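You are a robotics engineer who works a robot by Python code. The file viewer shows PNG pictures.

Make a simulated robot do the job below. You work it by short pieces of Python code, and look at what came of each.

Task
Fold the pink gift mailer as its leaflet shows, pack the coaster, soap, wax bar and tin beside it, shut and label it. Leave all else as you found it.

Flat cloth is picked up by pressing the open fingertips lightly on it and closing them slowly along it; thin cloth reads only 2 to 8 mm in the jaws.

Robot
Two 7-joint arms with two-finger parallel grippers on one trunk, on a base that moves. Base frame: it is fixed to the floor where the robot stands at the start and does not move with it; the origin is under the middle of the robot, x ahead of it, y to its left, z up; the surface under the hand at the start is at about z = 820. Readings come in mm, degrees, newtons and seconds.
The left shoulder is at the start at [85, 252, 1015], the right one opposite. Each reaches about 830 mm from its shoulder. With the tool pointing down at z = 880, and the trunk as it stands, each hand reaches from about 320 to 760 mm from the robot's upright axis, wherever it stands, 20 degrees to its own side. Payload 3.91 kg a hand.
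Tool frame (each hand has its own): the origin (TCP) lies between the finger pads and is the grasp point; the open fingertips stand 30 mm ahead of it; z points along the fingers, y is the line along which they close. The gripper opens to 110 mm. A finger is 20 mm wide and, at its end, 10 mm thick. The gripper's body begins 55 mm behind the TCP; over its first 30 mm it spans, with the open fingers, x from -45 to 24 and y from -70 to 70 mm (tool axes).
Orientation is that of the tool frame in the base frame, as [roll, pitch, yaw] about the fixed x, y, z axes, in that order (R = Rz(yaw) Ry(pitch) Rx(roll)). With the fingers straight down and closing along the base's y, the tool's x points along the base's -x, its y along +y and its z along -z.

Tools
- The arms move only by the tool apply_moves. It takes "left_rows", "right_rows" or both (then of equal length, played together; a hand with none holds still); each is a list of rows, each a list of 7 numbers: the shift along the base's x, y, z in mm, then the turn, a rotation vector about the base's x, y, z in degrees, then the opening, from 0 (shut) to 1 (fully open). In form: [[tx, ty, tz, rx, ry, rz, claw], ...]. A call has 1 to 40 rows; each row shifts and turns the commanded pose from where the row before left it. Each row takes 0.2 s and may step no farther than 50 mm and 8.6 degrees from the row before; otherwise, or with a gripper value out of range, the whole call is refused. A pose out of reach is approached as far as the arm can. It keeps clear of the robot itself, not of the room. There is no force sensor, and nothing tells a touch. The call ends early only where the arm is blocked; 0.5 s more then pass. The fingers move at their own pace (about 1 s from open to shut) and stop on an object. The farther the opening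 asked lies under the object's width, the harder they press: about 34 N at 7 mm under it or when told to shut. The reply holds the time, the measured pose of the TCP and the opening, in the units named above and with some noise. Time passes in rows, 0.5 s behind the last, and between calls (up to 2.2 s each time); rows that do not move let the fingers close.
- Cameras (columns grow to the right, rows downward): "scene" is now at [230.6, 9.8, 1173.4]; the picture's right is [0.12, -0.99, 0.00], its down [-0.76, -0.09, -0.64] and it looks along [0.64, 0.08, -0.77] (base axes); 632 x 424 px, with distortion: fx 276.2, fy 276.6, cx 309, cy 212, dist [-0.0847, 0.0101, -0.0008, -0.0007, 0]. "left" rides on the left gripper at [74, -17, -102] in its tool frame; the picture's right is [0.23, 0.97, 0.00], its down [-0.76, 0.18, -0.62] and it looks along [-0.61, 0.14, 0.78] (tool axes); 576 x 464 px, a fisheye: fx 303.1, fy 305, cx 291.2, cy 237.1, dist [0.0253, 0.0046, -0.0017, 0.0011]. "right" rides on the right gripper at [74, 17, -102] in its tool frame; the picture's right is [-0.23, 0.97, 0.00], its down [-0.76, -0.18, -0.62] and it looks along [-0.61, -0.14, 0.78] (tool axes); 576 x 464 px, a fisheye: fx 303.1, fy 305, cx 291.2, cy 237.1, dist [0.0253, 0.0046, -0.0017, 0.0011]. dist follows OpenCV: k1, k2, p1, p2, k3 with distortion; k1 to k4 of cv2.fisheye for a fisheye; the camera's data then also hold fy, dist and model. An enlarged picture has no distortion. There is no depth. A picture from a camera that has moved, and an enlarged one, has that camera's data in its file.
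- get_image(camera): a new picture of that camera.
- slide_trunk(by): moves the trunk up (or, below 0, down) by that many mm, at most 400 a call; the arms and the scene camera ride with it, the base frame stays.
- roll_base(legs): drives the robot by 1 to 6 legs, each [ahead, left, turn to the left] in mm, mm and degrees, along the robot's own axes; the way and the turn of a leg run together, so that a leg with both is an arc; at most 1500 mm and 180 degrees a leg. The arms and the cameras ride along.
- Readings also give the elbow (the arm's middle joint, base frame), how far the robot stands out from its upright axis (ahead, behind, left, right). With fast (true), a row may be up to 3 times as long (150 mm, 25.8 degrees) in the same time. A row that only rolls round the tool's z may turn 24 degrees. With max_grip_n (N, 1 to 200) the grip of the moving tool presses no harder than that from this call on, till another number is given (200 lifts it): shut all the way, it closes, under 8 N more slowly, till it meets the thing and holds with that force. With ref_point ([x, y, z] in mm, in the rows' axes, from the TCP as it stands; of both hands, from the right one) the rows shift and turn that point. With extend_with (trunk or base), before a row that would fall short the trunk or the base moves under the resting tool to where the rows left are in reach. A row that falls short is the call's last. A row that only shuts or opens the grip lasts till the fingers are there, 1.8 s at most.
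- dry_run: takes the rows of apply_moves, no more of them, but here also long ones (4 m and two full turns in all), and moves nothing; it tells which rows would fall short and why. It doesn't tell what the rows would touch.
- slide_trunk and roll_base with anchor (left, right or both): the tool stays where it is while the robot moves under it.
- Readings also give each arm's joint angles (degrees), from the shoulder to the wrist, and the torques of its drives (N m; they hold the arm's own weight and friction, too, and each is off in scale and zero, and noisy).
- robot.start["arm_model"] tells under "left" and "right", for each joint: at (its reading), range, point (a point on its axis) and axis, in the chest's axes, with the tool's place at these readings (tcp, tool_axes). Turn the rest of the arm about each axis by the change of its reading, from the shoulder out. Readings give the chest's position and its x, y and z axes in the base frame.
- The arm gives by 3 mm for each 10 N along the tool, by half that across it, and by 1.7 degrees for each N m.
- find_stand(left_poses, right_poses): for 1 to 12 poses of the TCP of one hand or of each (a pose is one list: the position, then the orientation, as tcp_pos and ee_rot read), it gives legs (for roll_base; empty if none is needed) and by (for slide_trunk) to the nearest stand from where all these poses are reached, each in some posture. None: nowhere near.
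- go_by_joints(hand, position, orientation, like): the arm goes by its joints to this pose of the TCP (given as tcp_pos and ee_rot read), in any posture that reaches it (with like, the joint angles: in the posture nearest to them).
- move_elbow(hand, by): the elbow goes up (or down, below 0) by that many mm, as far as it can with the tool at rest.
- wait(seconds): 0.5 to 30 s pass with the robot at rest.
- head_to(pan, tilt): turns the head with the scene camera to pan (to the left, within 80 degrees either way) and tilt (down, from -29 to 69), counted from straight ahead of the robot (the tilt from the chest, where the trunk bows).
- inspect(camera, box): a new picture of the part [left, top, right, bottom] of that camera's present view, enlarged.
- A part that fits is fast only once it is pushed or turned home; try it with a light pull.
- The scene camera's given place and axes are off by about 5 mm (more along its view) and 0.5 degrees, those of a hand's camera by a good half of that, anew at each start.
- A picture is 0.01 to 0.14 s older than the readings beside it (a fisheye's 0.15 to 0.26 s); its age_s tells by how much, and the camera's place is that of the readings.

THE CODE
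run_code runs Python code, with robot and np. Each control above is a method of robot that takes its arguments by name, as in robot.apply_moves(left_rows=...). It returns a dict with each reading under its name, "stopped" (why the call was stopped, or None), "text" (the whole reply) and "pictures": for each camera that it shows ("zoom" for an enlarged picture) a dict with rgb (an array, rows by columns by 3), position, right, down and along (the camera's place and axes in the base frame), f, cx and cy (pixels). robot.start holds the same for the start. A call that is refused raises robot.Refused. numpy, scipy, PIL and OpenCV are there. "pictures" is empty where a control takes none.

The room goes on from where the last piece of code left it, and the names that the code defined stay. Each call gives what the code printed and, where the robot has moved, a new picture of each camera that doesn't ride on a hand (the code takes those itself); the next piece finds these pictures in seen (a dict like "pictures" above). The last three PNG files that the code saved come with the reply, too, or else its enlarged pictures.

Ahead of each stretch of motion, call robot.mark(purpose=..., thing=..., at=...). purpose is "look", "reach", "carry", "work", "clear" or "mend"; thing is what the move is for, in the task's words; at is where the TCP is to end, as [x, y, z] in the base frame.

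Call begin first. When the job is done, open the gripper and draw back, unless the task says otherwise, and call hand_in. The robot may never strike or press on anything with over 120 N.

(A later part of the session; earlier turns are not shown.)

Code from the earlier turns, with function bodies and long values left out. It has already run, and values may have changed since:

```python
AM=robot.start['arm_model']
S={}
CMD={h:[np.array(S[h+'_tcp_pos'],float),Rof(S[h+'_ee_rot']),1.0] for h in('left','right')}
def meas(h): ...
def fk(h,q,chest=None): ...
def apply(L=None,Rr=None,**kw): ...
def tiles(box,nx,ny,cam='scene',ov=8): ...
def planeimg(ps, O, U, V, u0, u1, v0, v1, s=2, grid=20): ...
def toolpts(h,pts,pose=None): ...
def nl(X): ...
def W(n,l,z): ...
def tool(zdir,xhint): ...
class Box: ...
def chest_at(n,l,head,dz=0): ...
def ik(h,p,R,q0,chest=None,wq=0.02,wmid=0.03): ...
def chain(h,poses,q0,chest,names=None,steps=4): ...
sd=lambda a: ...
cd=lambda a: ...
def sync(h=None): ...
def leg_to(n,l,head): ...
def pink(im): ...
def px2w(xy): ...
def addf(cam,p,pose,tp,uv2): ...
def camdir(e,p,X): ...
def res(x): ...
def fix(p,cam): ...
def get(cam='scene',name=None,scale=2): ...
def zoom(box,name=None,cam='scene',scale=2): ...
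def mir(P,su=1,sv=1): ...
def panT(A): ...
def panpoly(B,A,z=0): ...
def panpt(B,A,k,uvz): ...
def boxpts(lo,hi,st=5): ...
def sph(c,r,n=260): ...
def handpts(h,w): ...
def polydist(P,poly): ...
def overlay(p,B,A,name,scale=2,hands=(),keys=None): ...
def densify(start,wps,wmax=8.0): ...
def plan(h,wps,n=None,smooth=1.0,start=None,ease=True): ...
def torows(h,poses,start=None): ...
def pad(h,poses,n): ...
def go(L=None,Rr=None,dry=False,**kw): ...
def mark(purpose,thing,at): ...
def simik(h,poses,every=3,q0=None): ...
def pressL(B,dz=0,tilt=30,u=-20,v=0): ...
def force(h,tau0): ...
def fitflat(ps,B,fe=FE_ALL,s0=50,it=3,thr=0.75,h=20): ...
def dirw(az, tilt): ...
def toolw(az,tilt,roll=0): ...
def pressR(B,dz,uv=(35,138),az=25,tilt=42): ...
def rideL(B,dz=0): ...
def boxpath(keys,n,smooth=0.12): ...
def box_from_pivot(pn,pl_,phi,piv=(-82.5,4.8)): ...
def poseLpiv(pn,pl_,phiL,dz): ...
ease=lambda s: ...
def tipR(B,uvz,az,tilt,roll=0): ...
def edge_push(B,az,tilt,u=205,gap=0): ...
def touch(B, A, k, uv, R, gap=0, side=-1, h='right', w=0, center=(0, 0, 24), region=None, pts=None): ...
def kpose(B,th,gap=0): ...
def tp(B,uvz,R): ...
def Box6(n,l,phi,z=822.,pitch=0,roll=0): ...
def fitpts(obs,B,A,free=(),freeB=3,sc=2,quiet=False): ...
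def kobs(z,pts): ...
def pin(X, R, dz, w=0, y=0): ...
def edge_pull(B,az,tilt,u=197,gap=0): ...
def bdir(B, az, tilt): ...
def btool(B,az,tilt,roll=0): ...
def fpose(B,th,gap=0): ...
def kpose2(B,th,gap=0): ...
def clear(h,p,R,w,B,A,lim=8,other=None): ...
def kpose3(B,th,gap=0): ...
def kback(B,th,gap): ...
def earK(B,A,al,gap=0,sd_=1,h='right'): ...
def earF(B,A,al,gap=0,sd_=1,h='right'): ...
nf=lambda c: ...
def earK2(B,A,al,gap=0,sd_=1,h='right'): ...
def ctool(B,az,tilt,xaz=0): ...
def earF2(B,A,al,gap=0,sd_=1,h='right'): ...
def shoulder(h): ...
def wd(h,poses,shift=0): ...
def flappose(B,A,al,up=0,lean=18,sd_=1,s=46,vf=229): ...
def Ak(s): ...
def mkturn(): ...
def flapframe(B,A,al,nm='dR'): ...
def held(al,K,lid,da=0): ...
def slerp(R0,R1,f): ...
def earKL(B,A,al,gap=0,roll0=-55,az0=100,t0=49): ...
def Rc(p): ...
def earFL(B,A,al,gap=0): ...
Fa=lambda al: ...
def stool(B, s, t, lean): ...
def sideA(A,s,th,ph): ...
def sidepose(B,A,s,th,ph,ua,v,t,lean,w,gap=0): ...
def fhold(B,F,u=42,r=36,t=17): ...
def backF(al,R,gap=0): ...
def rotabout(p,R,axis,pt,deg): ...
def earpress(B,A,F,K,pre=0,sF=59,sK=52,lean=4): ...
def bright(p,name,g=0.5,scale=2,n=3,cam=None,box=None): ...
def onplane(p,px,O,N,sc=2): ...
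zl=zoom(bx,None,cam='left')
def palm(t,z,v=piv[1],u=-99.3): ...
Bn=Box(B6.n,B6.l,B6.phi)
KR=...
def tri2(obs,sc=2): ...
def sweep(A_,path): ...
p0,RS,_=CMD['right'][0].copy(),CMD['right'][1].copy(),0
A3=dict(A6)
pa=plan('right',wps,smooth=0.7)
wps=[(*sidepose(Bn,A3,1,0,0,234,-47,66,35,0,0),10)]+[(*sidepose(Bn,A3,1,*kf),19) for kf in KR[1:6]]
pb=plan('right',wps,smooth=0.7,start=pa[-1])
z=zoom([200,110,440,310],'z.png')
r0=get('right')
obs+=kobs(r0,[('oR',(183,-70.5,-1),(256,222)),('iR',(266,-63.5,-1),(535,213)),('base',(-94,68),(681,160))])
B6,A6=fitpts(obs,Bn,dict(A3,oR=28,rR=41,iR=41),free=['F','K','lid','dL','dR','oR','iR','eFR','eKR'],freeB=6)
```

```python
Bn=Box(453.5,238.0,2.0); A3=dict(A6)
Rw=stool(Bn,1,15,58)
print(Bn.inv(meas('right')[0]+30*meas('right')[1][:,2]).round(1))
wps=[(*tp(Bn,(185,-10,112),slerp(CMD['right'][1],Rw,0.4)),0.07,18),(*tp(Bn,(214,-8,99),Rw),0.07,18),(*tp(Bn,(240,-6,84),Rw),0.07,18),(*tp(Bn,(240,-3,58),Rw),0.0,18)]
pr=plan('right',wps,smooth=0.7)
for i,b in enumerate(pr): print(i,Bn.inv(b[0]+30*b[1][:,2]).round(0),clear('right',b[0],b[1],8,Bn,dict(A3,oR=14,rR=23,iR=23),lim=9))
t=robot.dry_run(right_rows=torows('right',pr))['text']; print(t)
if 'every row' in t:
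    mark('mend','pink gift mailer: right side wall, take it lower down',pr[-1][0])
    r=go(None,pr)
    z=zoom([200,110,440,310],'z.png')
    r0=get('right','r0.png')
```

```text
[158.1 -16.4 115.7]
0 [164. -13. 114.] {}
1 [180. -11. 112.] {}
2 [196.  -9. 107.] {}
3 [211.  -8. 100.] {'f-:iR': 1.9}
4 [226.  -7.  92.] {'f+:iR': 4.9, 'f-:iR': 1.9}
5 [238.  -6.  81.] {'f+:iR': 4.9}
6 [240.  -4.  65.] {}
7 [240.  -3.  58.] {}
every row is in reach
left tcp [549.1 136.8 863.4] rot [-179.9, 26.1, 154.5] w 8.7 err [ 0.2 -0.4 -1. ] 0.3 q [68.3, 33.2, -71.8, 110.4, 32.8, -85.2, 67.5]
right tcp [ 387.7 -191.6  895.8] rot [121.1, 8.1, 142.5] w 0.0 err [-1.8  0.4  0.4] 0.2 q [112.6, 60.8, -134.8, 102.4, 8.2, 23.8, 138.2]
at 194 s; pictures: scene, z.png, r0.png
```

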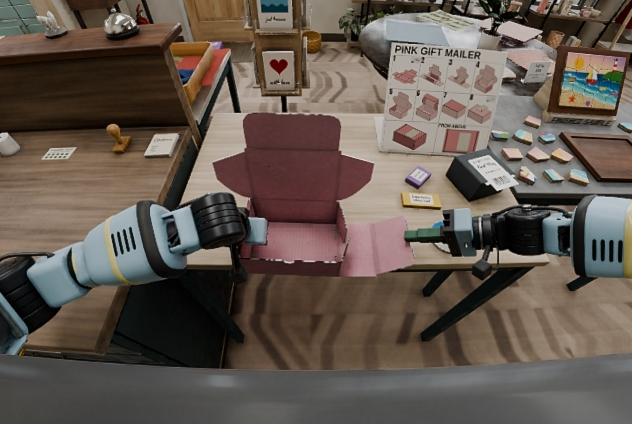

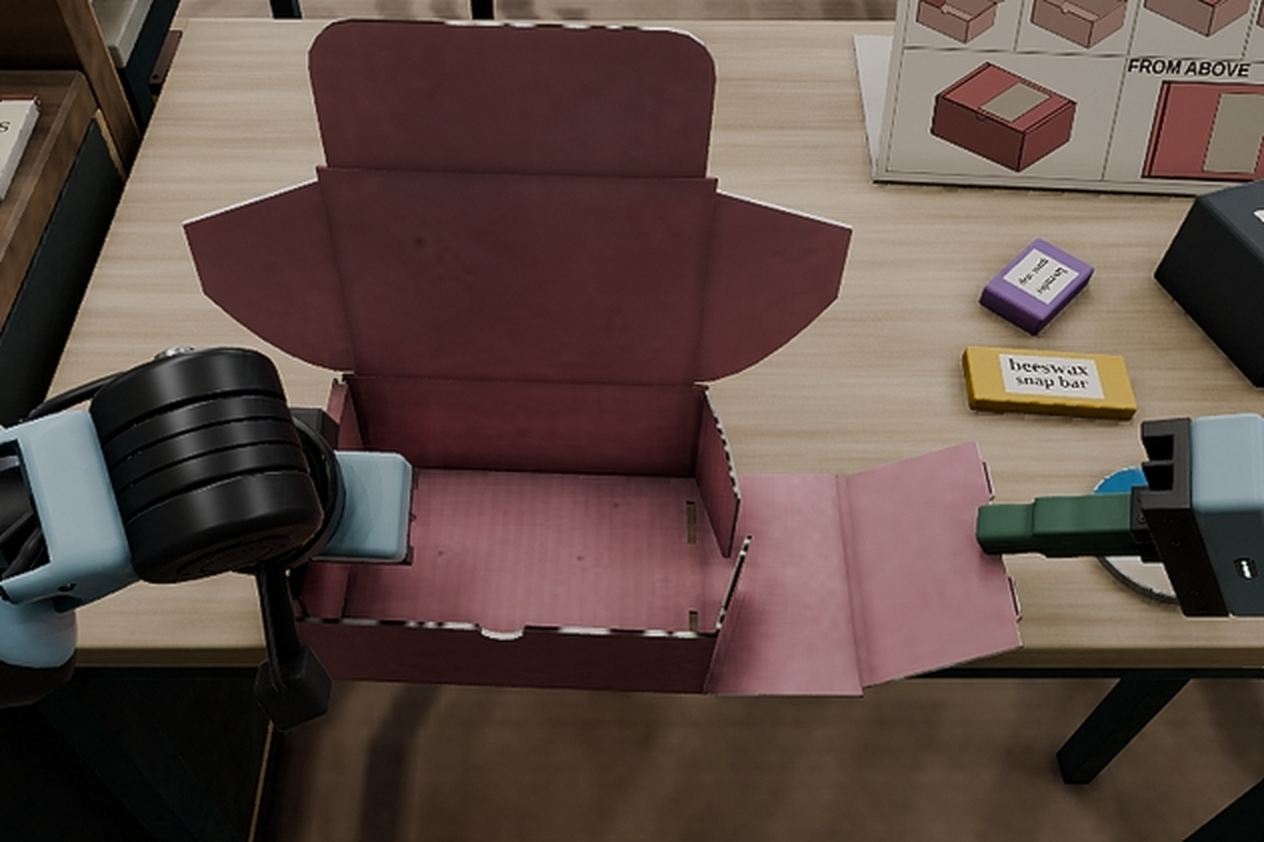

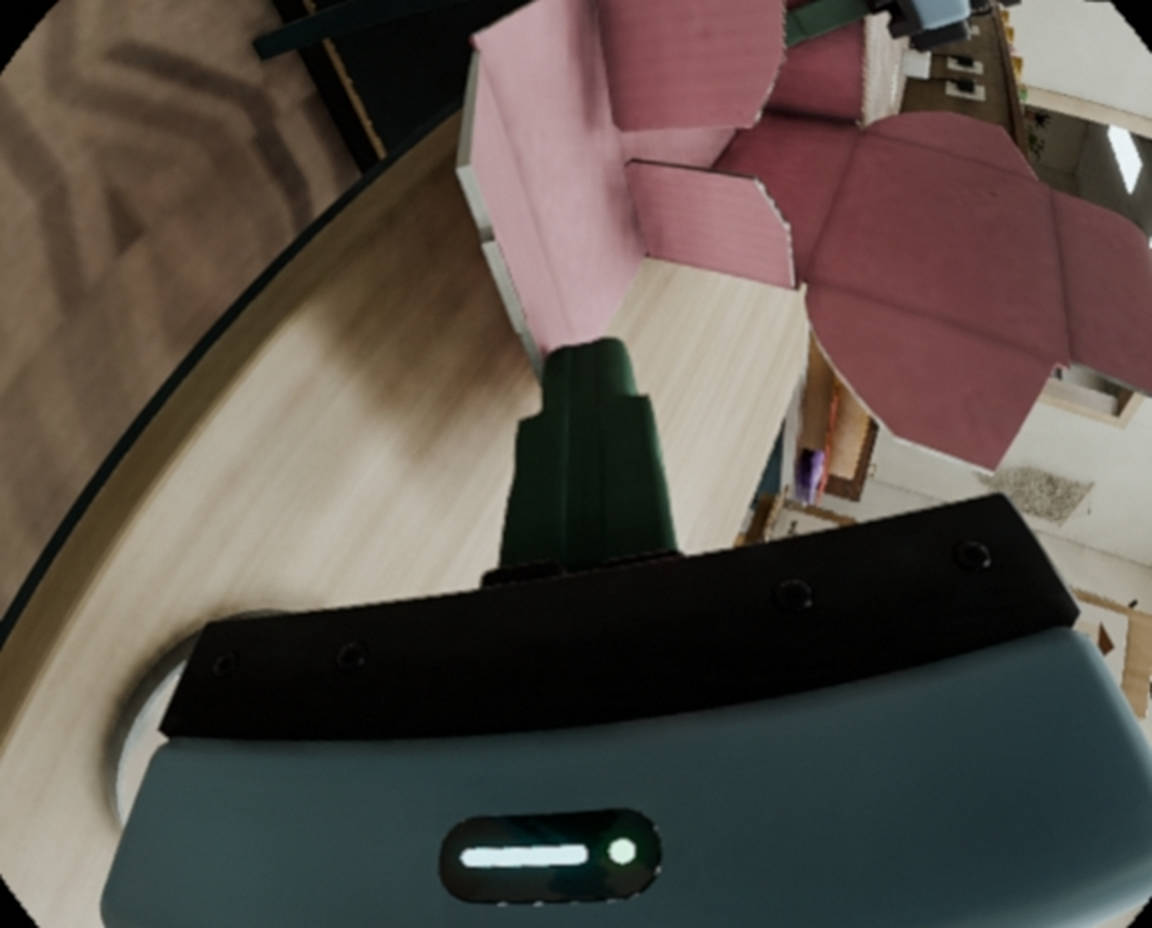

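```python
obs=kobs(z,[('F',(101,-148,-1),(718,634)),('base',(102,-69,-2),(705,693)),('base',(101,68),(696,478)),('base',(96.7,36),(691,523)),('lid',(-93,283.5),(316,166)),('lid',(93,283.5),(717,179)),('dR',(162.5,251),(851,231)),('F',(0,-137,-1),(502,637)),
 ('oR',(183,-70.5),(862,695)),('iR',(266,63.5),(974,443)),('iR',(266,-63.5),(1020,645)),('K',(93,148),(696,386)),('K',(-93,148),(354,375))])
B6,A6=fitpts(obs,Bn,dict(A3,oR=7,rR=13,iR=13),free=['F','K','lid','dR','oR','iR'],freeB=3)
Bn=Box(B6.n,B6.l,B6.phi); A3=dict(A6,oR=0,rR=0,iR=0); th0=A6['oR']; ph0=A6['rR']+A6['iR']
def sidepose2(B,A,s,th,ph,ua,v,t,lean,gap=0):
    # closed fingers on the outer wall
    h='left' if s<0 else 'right'; c='L' if s<0 else 'R'; R=stool(B,s,t,lean); fi='f-' if s<0 else 'f+'
    p,R=touch(B,sideA(A,s,th,ph),'o'+c,(s*ua,v),R,gap,h=h,w=0,center=(0,s*10,28),pts=handpts(h,0)[fi])
    return p,R,0.
KO=[(th0,ph0,156,-47,66,15,7),(th0+4,ph0,156,-47,66,17,0),(22,ph0,156,-47,63,26,0),(36,ph0,158,-47,57,37,0),(50,ph0,162,-44,48,45,0),(64,ph0,166,-32,36,48,0),(77,ph0,170,-16,24,48,0),(88,ph0,174,-4,15,46,0)]
for kf in KO:
    p,R,g=sidepose2(Bn,A3,1,*kf); Rk,tk=panT(sideA(A3,1,kf[0],kf[1]))['oR']; nz=(Bn.R@Rk)[:,2]@R[:,2]
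    print(round(kf[0]),Bn.inv(p+30*R[:,2]).round(0),'nz %.2f'%nz,clear('right',p,R,0,Bn,sideA(A3,1,kf[0],kf[1]),lim=8),wd('right',[(p,R)]))
p0,RS,_=sidepose2(Bn,A3,1,*KO[0]); R0=CMD['right'][1]
wps=[(*tp(Bn,(238,-35,70),slerp(R0,RS,0.15)),0,25),(*tp(Bn,(222,-92,58),slerp(R0,RS,0.42)),0,32),(*tp(Bn,(180,-98,5),slerp(R0,RS,0.85)),0,32),(*tp(Bn,(163,-78,-24),RS),0,25),(p0,RS,0,16)]
pa=plan('right',wps,smooth=0.7)
for i,b in enumerate(pa): print(i,Bn.inv(b[0]+30*b[1][:,2]).round(0),clear('right',b[0],b[1],0,Bn,dict(A6,iR=A6['iR']+6),lim=9,other=('left',*meas('left'),9)))
pb=plan('right',[(*sidepose2(Bn,A3,1,*kf),13) for kf in KO[1:]],smooth=0.6,start=pa[-1])
print(len(pa),len(pb),robot.dry_run(right_rows=torows('right',pa+pb))['text'])
```

```text
Box(450.1,238.3,2.39,822.0) pitch 0.0 roll 0.0 {'K': 85.8, 'lid': -0.5, 'F': 84.4, 'eFL': 89.1, 'eFR': 72.8, 'eKR': 76.2, 'eKL': 89.1, 'dR': -5.5, 'dL': 4.0, 'oL': 90.0, 'rL': 83.0, 'iL': 97.0, 'oR': 3.6, 'rR': 13.0, 'iR': 17.8} res [0.4 0.2 0.5 0.3 1.3 0.6 1.2 0.5 0.2 1.  1.3 1.3 0.8]
4 [167. -45. -29.] nz -0.39 {'f+:oR': 5.7, 'f+:table': -0.4, 'f-:table': 0.0} [388]
8 [168. -45. -19.] nz -0.37 {'f+:oR': 0.0, 'f+:table': -0.4, 'f-:oR': 4.6, 'f-:table': 0.0} [378]
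22 [168. -45.  -4.] nz -0.30 {'f+:oR': 0.0, 'f+:table': 2.4, 'f-:table': 1.1} [361]
36 [162. -45.  15.] nz -0.16 {'f+:oR': 0.0, 'f+:rR': 2.4, 'f+:iR': 7.7} [343]
50 [150. -43.  33.] nz 0.06 {'f+:oR': 0.0, 'f+:rR': 1.3, 'f+:iR': 3.6} [333]
64 [139. -31.  46.] nz 0.30 {'f+:oR': 0.0, 'f+:rR': 5.1} [346]
77 [128. -15.  55.] nz 0.52 {'f+:oR': 0.0} [377]
88 [115.  -3.  61.] nz 0.67 {'f+:eFR': 3.2, 'f+:oR': 0.0, 'f-:oR': 7.2} [407]
0 [240.  -6.  61.] {'f+:iR': 7.3, 'f-:iR': 0.0}
1 [238. -26.  67.] {'f-:iR': 2.6}
2 [234. -49.  67.] {'f-:iR': 5.4}
3 [227. -73.  62.] {'f-:iR': 8.0}
4 [219. -90.  53.] {}
5 [208. -94.  39.] {}
6 [196. -95.  25.] {}
7 [185. -97.  11.] {}
8 [175. -91.  -5.] {}
9 [166. -80. -20.] {}
10 [165. -65. -26.] {}
11 [166. -51. -28.] {'f+:oR': 7.0, 'f+:table': 5.5, 'f-:table': 5.9}
12 [167. -45. -29.] {'f+:oR': 5.7, 'f+:table': -0.4, 'f-:table': 0.0}
13 12 every row is in reach
at 194 s; pictures: scene
```

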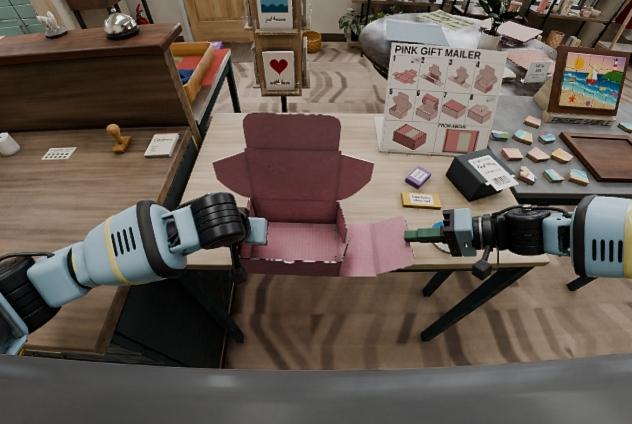

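```python
KO=[(th0,ph0,155,-52,66,15,7),(th0+4,ph0,155,-52,66,17,0),(22,ph0,155,-52,63,26,0),(36,ph0,157,-51,57,37,0),(50,ph0,161,-48,47,46,0),(64,ph0,166,-35,35,49,0),(77,ph0,170,-18,24,48,0),(88,ph0,174,-5,15,46,0)]
p0,RS,_=sidepose2(Bn,A3,1,*KO[0])
wps=[(*tp(Bn,(239,-28,82),slerp(R0,RS,0.15)),0,25),(*tp(Bn,(224,-92,68),slerp(R0,RS,0.42)),0,32),(*tp(Bn,(180,-99,5),slerp(R0,RS,0.85)),0,32),(*tp(Bn,(164,-80,-24),RS),0,25),(p0,RS,0,16)]
pa=plan('right',wps,smooth=0.7)
pb=plan('right',[(*sidepose2(Bn,A3,1,*kf),13) for kf in KO[1:]],smooth=0.6,start=pa[-1])
t=robot.dry_run(right_rows=torows('right',pa+pb))['text']; print(t)
if 'every row' in t:
    r=go(None,pa)
    mark('work','pink gift mailer: raise the right side wall',pb[-1][0])
    r=go(None,pb)
    z=zoom([200,110,440,310],'z.png')
    overlay(z,Bn,sideA(A3,1,88,ph0),'o.png',hands=['left','right'])
    r0=get('right'); overlay(r0,Bn,sideA(A3,1,88,ph0),'r0.png',hands=['right'])
```

```text
every row is in reach
left tcp [549.  136.8 863.4] rot [-179.9, 26.3, 154.6] w 8.7 err [ 0.1 -0.4 -1. ] 0.3 q [68.2, 33.2, -71.9, 110.2, 32.7, -85.0, 67.5]
right tcp [362.2 -73.9 806.4] rot [146.9, 62.2, 124.8] w 0.0 err [-2.9  0.9  0.6] 0.3 q [69.8, 36.5, -116.5, 117.2, -31.5, -86.7, 128.7]
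left tcp [559.5 148.1 865.7] rot [-177.0, 27.1, 157.5] w 15.1 err [10.6 10.9  1.3] 3.3 q [67.2, 36.0, -70.1, 111.2, 33.2, -82.1, 68.1]
right tcp [433.4 -88.1 902.9] rot [133.3, 10.3, 142.4] w 0.0 err [ -5.  -15.6  -0.6] 1.6 q [120.3, 42.0, -138.7, 112.8, 18.2, -3.6, 142.2]
at 200 s; pictures: scene, z.png, o.png, r0.png
```

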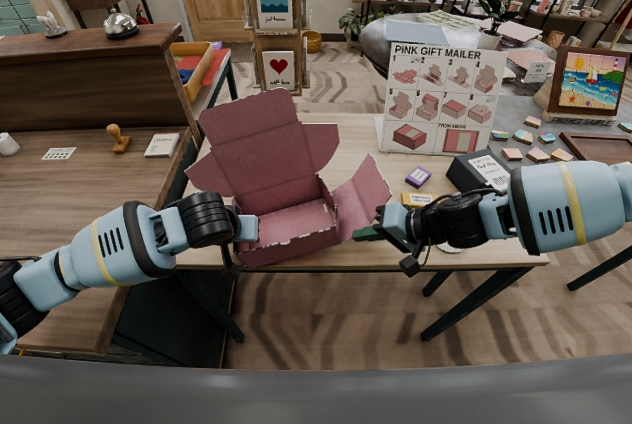

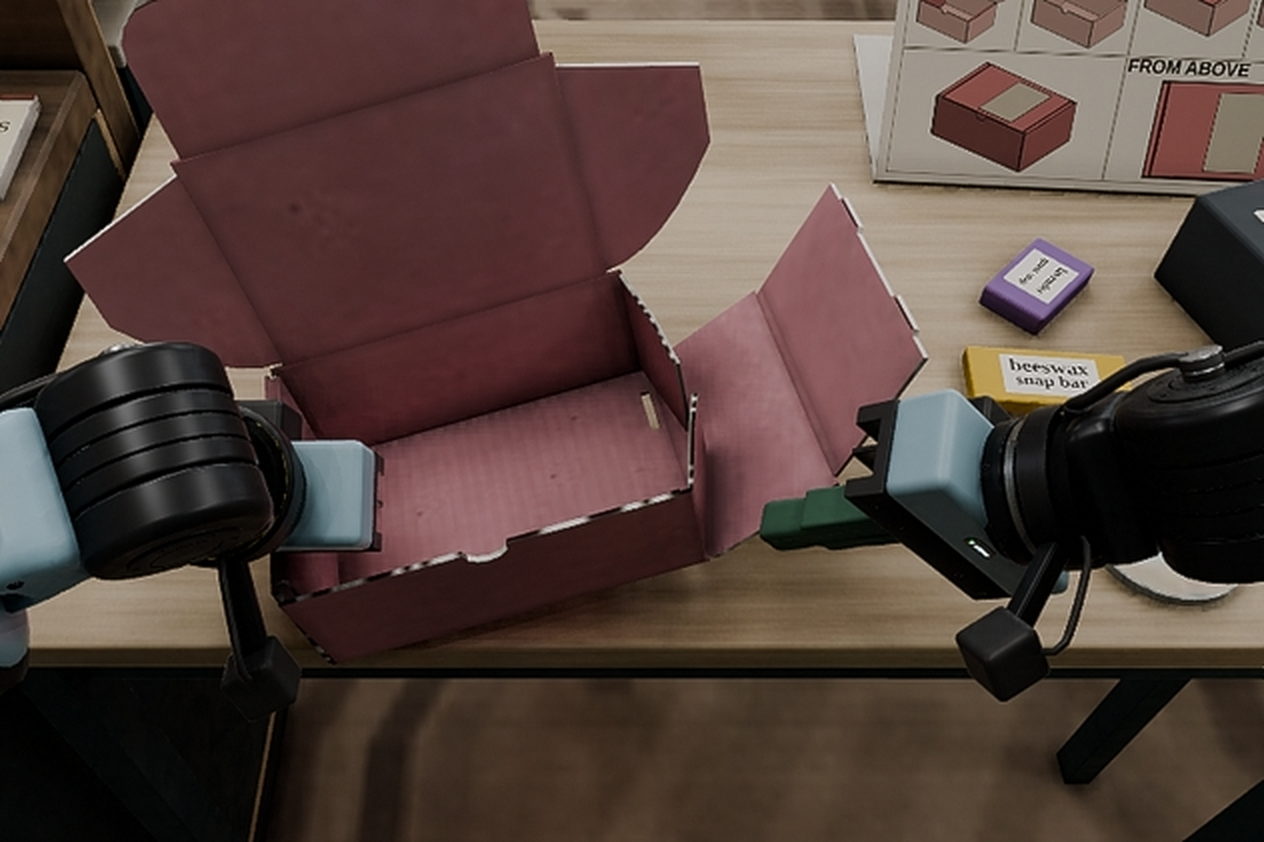

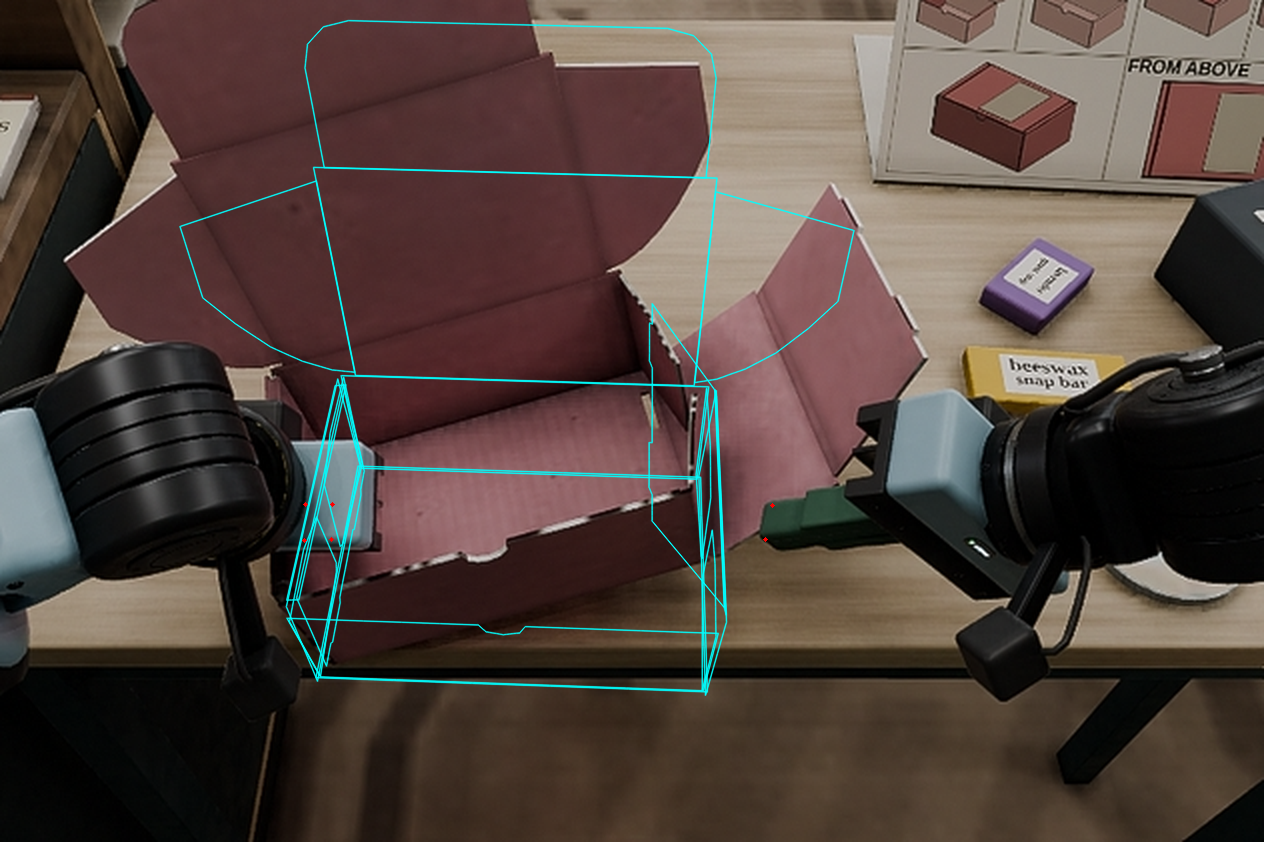

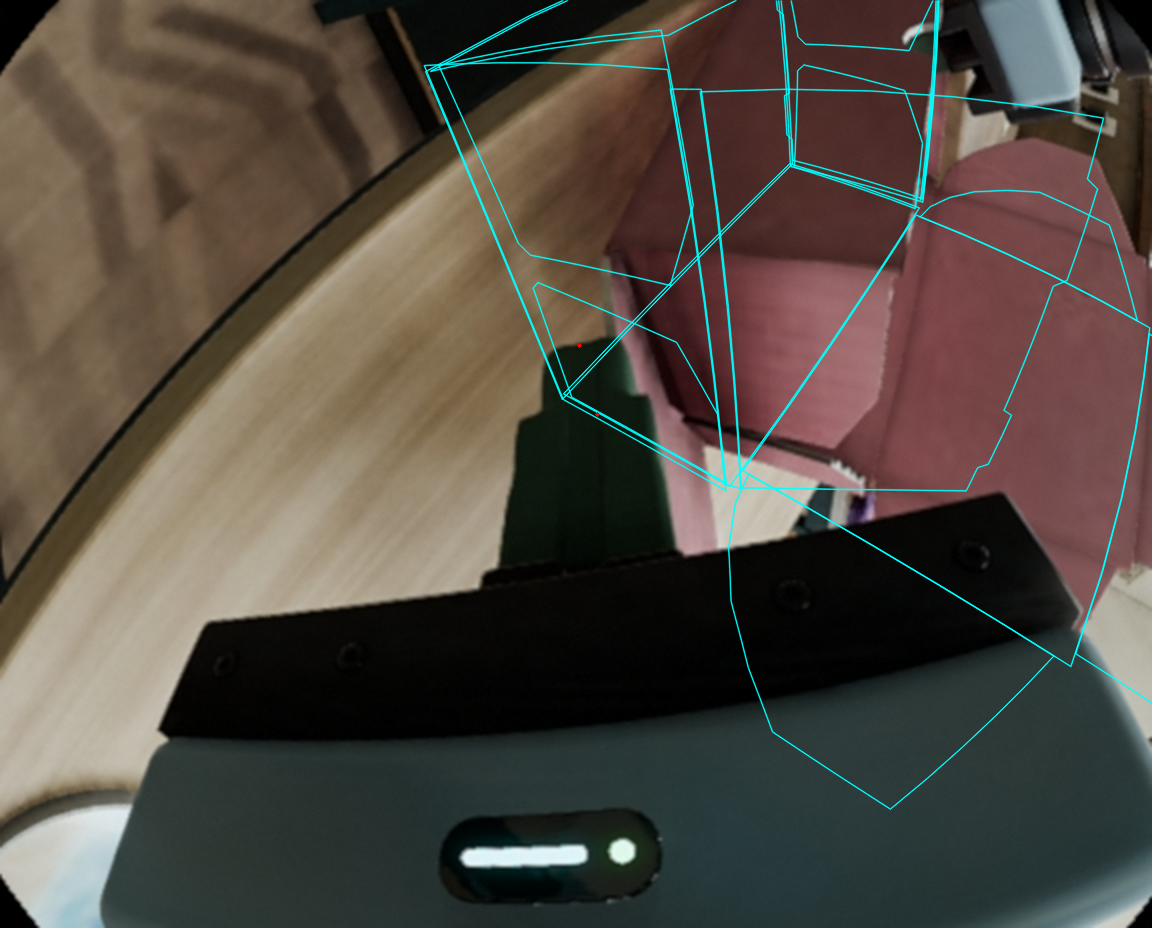

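```python
obs=kobs(z,[('F',(101,-148,-1),(690,488)),('F',(-101,-148,-1),(283,604)),('base',(102,-69,-2),(706,561)),('base',(-102,-69,-2),(333,663)),('base',(101,68),(640,371)),('base',(96.7,36),(651,411)),('lid',(-93,283.5),(171,163)),('lid',(93,283.5),(552,53)),('dR',(162.5,251),(699,66)),('dL',(-162.5,251),(65,260)),('F',(0,-137,-1),(487,558)),
 ('oR',(183,-70.5),(836,478)),('oR',(183,70.5),(754,292)),('iR',(266,63.5),(832,185)),('iR',(266,-63.5),(924,358)),('K',(93,148),(606,271)),('K',(-93,148),(283,366))])
obs+=kobs(r0,[('base',(102,-69,-2),(607,250)),('F',(101,-148,-1),(895,270))])
B6,A6=fitpts(obs,Box(480,250,-15),dict(A3,oR=25,rR=13,iR=13),free=['F','K','lid','dR','dL','oR','iR'],freeB=6)
overlay(z,B6,A6,'o.png',hands=['left','right']); overlay(r0,B6,A6,'r0.png',hands=['right'])
for c in [(-103,-69),(-103,69),(103,-69),(103,69)]: print(c,Bn.inv(B6.p(*c,0)).round(1))
pm,Rm=meas('right'); print('R tip in box',B6.inv(pm+30*Rm[:,2]).round(1),(Rm[:,2]@B6.R).round(2),clear('right',pm,Rm,0,B6,A6,lim=6))
pm,Rm=meas('left'); print('L tip in box',B6.inv(pm+30*Rm[:,2]).round(1),(Rm.T@B6.R).round(2))
print(S['left_joint torques'],S['right_joint torques'])
l0=get('left','l0.png')
```

```text
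Box(480.2,250.4,-10.96,843.0) pitch -2.6 roll -10.8 {'K': 84.2, 'lid': 2.2, 'F': 82.2, 'eFL': 89.1, 'eFR': 72.8, 'eKR': 76.2, 'eKL': 89.1, 'dR': -6.2, 'dL': 2.1, 'oL': 90.0, 'rL': 83.0, 'iL': 97.0, 'oR': 27.8, 'rR': 13.0, 'iR': 17.2} res [1.  3.4 1.1 0.5 2.1 1.4 0.9 0.6 0.1 0.2 0.5 2.  0.2 0.3 1.1 1.2 0.9 3.
 1.1]
(-103, -69) [-95.7 -61.8   4.8]
(-103, 69) [-127.5   72.3   -1.4]
(103, -69) [100.8 -13.4  43.3]
(103, 69) [ 69.  120.8  37.2]
R tip in box [138.3 -65.7  11.1] [-0.71  0.46 -0.53] {'f+:oR': 0.0, 'f-:oR': 1.9, 'body:iR': 2.0}
L tip in box [-100.    11.5   15.5] [[-0.25 -0.85 -0.45]
 [-0.97  0.21  0.15]
 [-0.03  0.48 -0.88]]
[8.38, -17.28, 0.94, 11.72, 2.55, 4.14, -1.25] [18.36, -13.86, 18.1, 8.05, -0.55, 4.33, -0.46]
at 200 s; pictures: o.png, r0.png, l0.png
```

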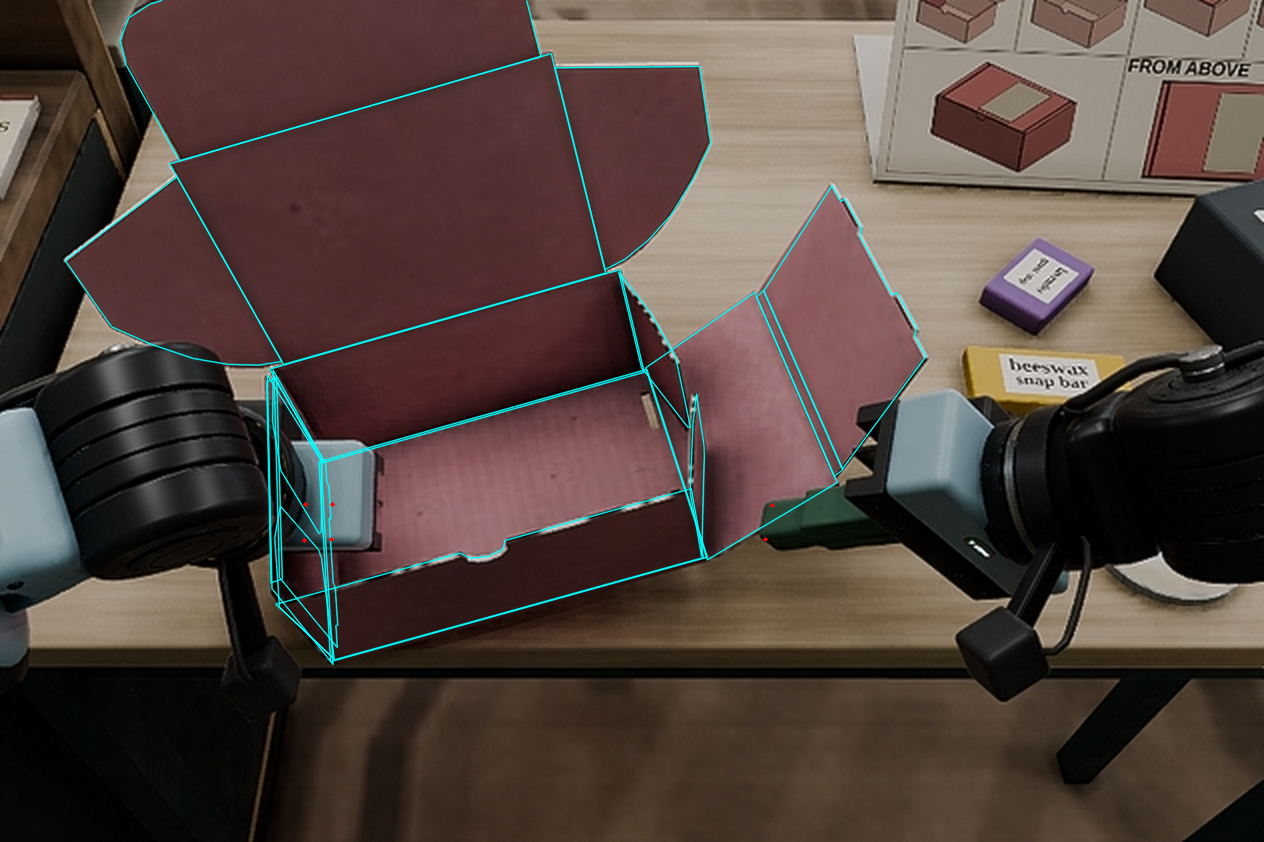

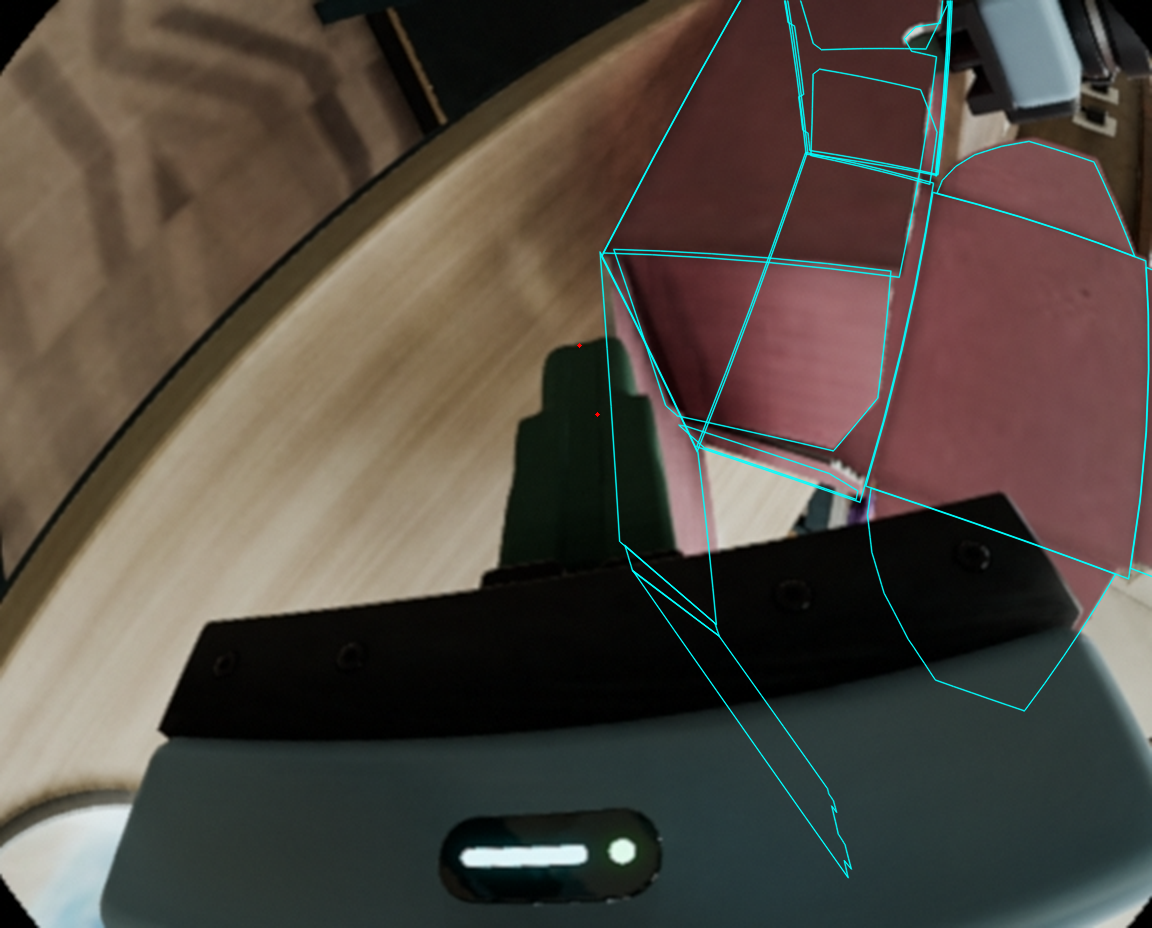

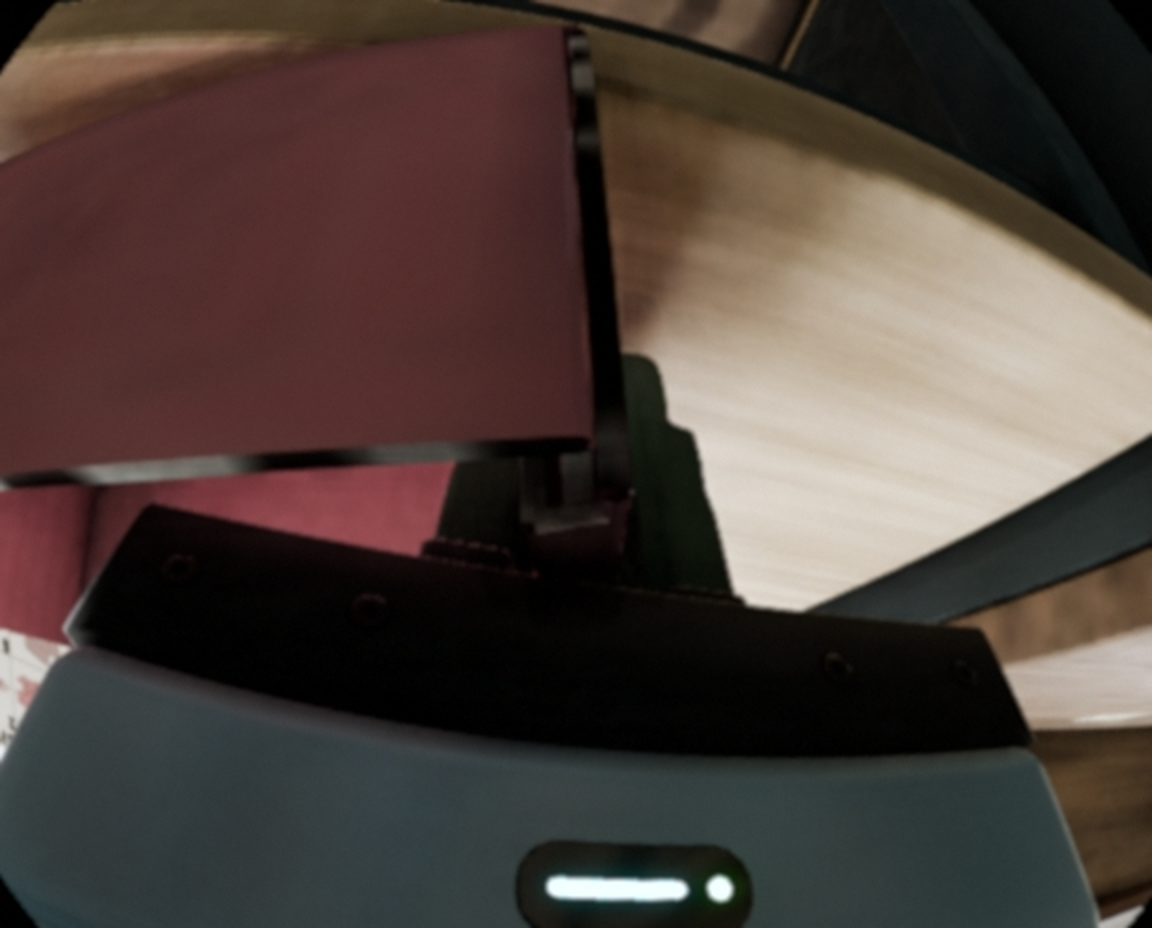

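```python
R0=CMD['right'][1]; print(Bn.inv(CMD['right'][0]+30*R0[:,2]).round(1))
wps=[(*tp(Bn,(131,-14,57),R0),0,9),(*tp(Bn,(142,-45,36),R0),0,12),(*tp(Bn,(148,-72,16),R0),0,12),(*tp(Bn,(160,-98,12),R0),0,15)]
pr=plan('right',wps,smooth=0.7)
for b in pr: print(Bn.inv(b[0]+30*b[1][:,2]).round(0),{k:v for k,v in clear('right',b[0],b[1],0,Bn,A3,lim=10).items() if 'table' in k})
t=robot.dry_run(right_rows=torows('right',pr))['text']; print(t)
if 'every row' in t:
    mark('mend','pink gift mailer: ease off the side wall and set the box down',pr[-1][0])
    r=go(None,pr)
    z=zoom([200,110,440,310],'z.png')
    l0=get('left','l0.png'); r0=get('right','r0.png')
```

```text
[115.1  -4.5  61.4]
[118.  -6.  61.] {}
[125. -10.  59.] {}
[131. -16.  56.] {}
[135. -24.  50.] {}
[138. -33.  44.] {}
[141. -42.  38.] {}
[143. -51.  31.] {}
[145. -60.  25.] {}
[148. -69.  18.] {}
[152. -81.  15.] {}
[158. -93.  13.] {}
[160. -98.  12.] {}
every row is in reach
left tcp [549.  136.1 862.9] rot [-180.0, 25.7, 154.7] w 8.8 err [ 0.1 -1.1 -1.5] 0.3 q [68.4, 33.0, -71.8, 110.2, 33.2, -85.4, 67.5]
right tcp [333.5 -74.2 853.8] rot [132.8, 10.5, 143.9] w 0.0 err [-1.1 -0.8 -0.3] 0.3 q [105.0, 56.2, -133.0, 124.2, 8.4, -11.5, 132.7]
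at 203 s; pictures: scene, z.png, l0.png, r0.png
```

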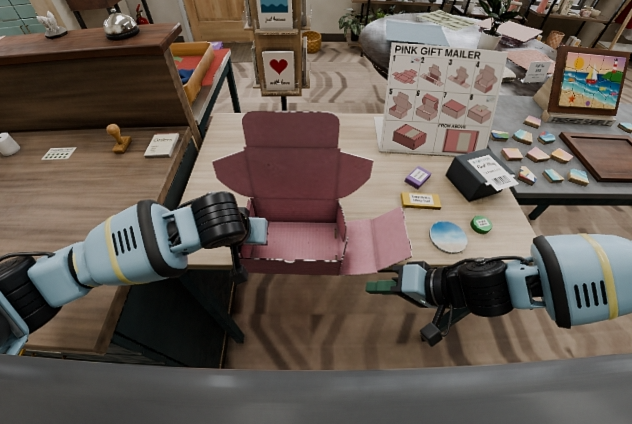

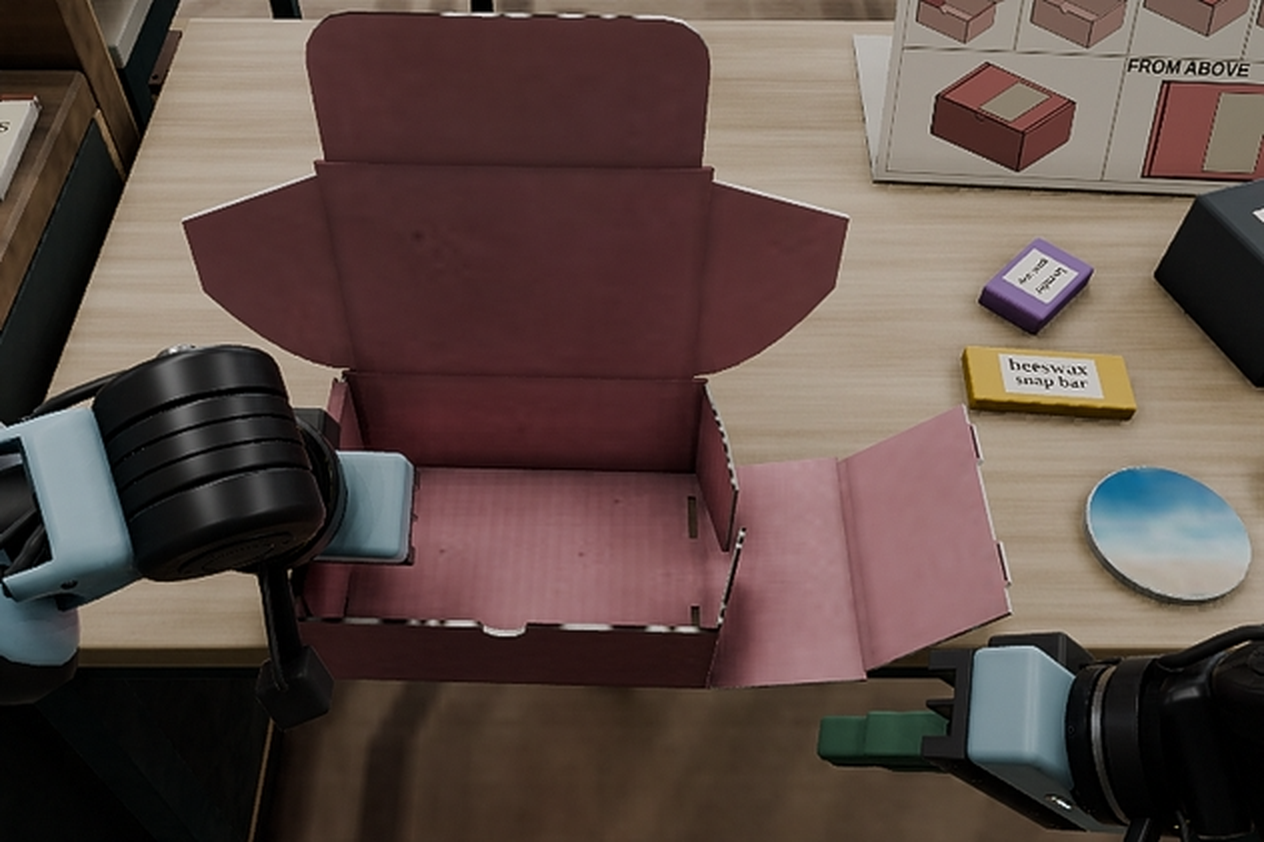

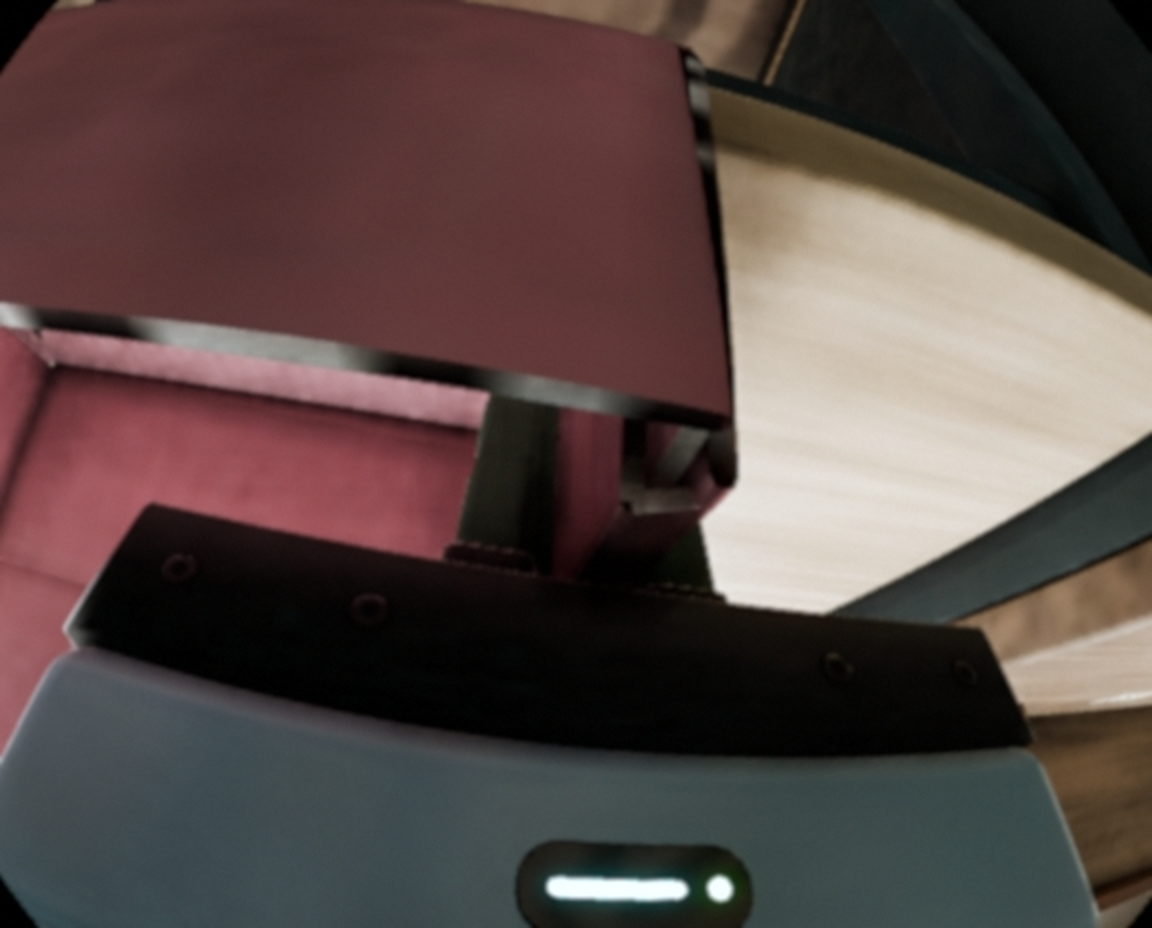

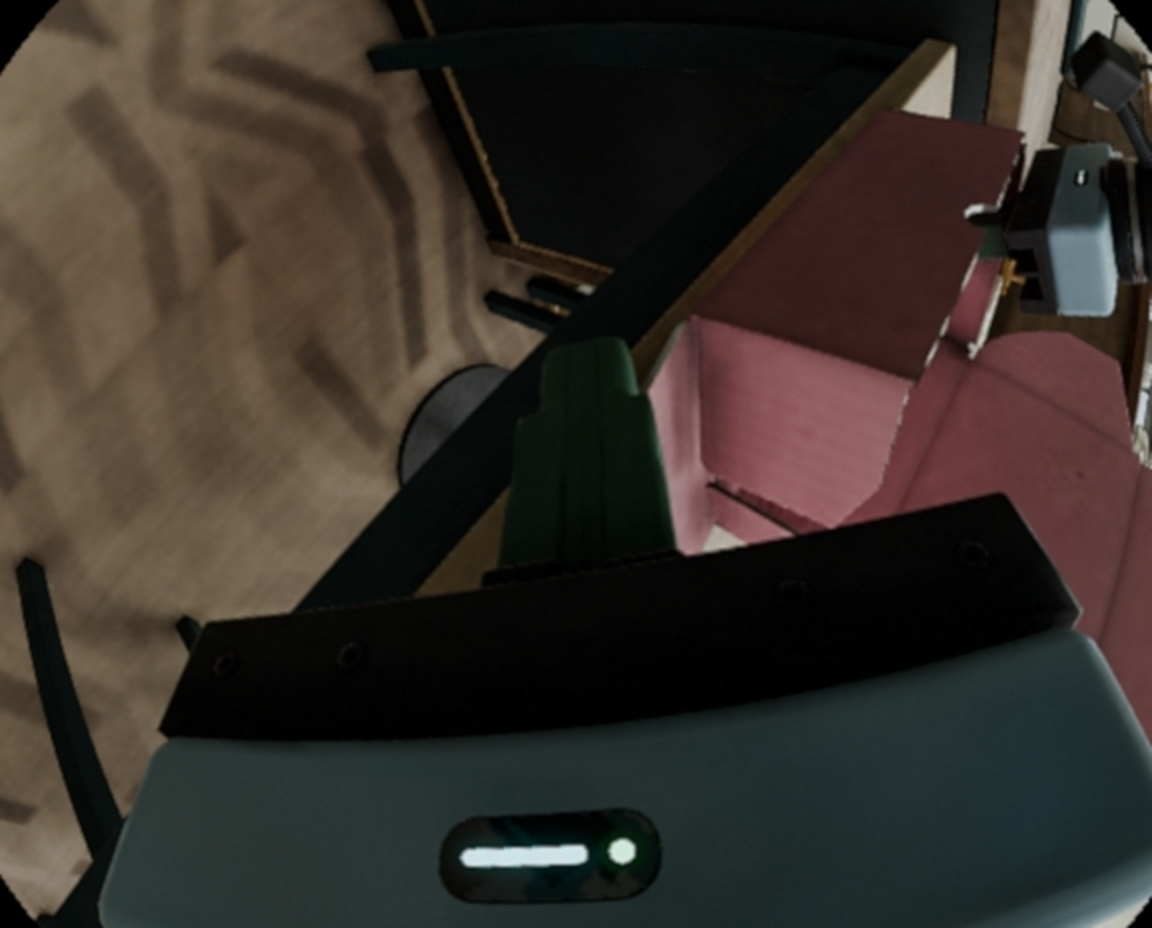

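```python
bright(zl,'b1.png',0.45,2,3,'left',[280,140,400,290])
obs=kobs(z,[('F',(101,-148,-1),(720,629)),('base',(102,-69,-2),(709,688)),('base',(101,68),(695,472)),('base',(96.7,36),(692,518)),('lid',(-93,283.5),(314,161)),('lid',(93,283.5),(713,169)),('dR',(162.5,251),(848,219)),('dL',(-162.5,251),(183,220)),('F',(0,-137,-1),(504,634)),
 ('oR',(183,-70.5),(865,680)),('oR',(183,70.5),(836,458)),('iR',(266,63.5),(963,405)),('iR',(266,-63.5),(1009,613)),('K',(93,148),(696,380)),('K',(-93,148),(354,372))])
obs+=kobs(r0,[('base',(102,-69,-2),(693,316)),('base',(-102,-69,-2),(884,110)),('F',(101,-148,-1),(918,381)),('F',(-101,-148,-1),(1023,131))])
B6,A6=fitpts(obs,Bn,dict(A3,oR=10,rR=13,iR=17),free=['F','K','lid','dR','dL','oR','iR'],freeB=6)
overlay(z,B6,A6,'o.png',hands=['left','right']); overlay(r0,B6,A6,'r0.png',hands=['right'])
for c in [(-103,-69),(-103,69),(103,-69),(103,69)]: print(c,Bn.inv(B6.p(*c,0)).round(1))
```

```text
Box(451.3,237.5,2.09,822.8) pitch -0.3 roll -0.4 {'K': 84.8, 'lid': -0.1, 'F': 82.9, 'eFL': 89.1, 'eFR': 72.8, 'eKR': 76.2, 'eKL': 89.1, 'dR': -6.9, 'dL': 2.1, 'oL': 90.0, 'rL': 83.0, 'iL': 97.0, 'oR': 11.9, 'rR': 13.0, 'iR': 22.5} res [1.7 1.2 1.9 0.6 0.8 0.3 0.7 1.  0.6 0.3 0.1 0.4 0.3 1.7 0.8 2.2 0.7 1.7
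 2.9]
(-103, -69) [-101.9  -68.4    0.4]
(-103, 69) [-102.6   69.6   -0.4]
(103, -69) [104.1 -67.2   1.9]
(103, 69) [103.4  70.7   1.1]
at 203 s; pictures: b1.png, o.png, r0.png
```

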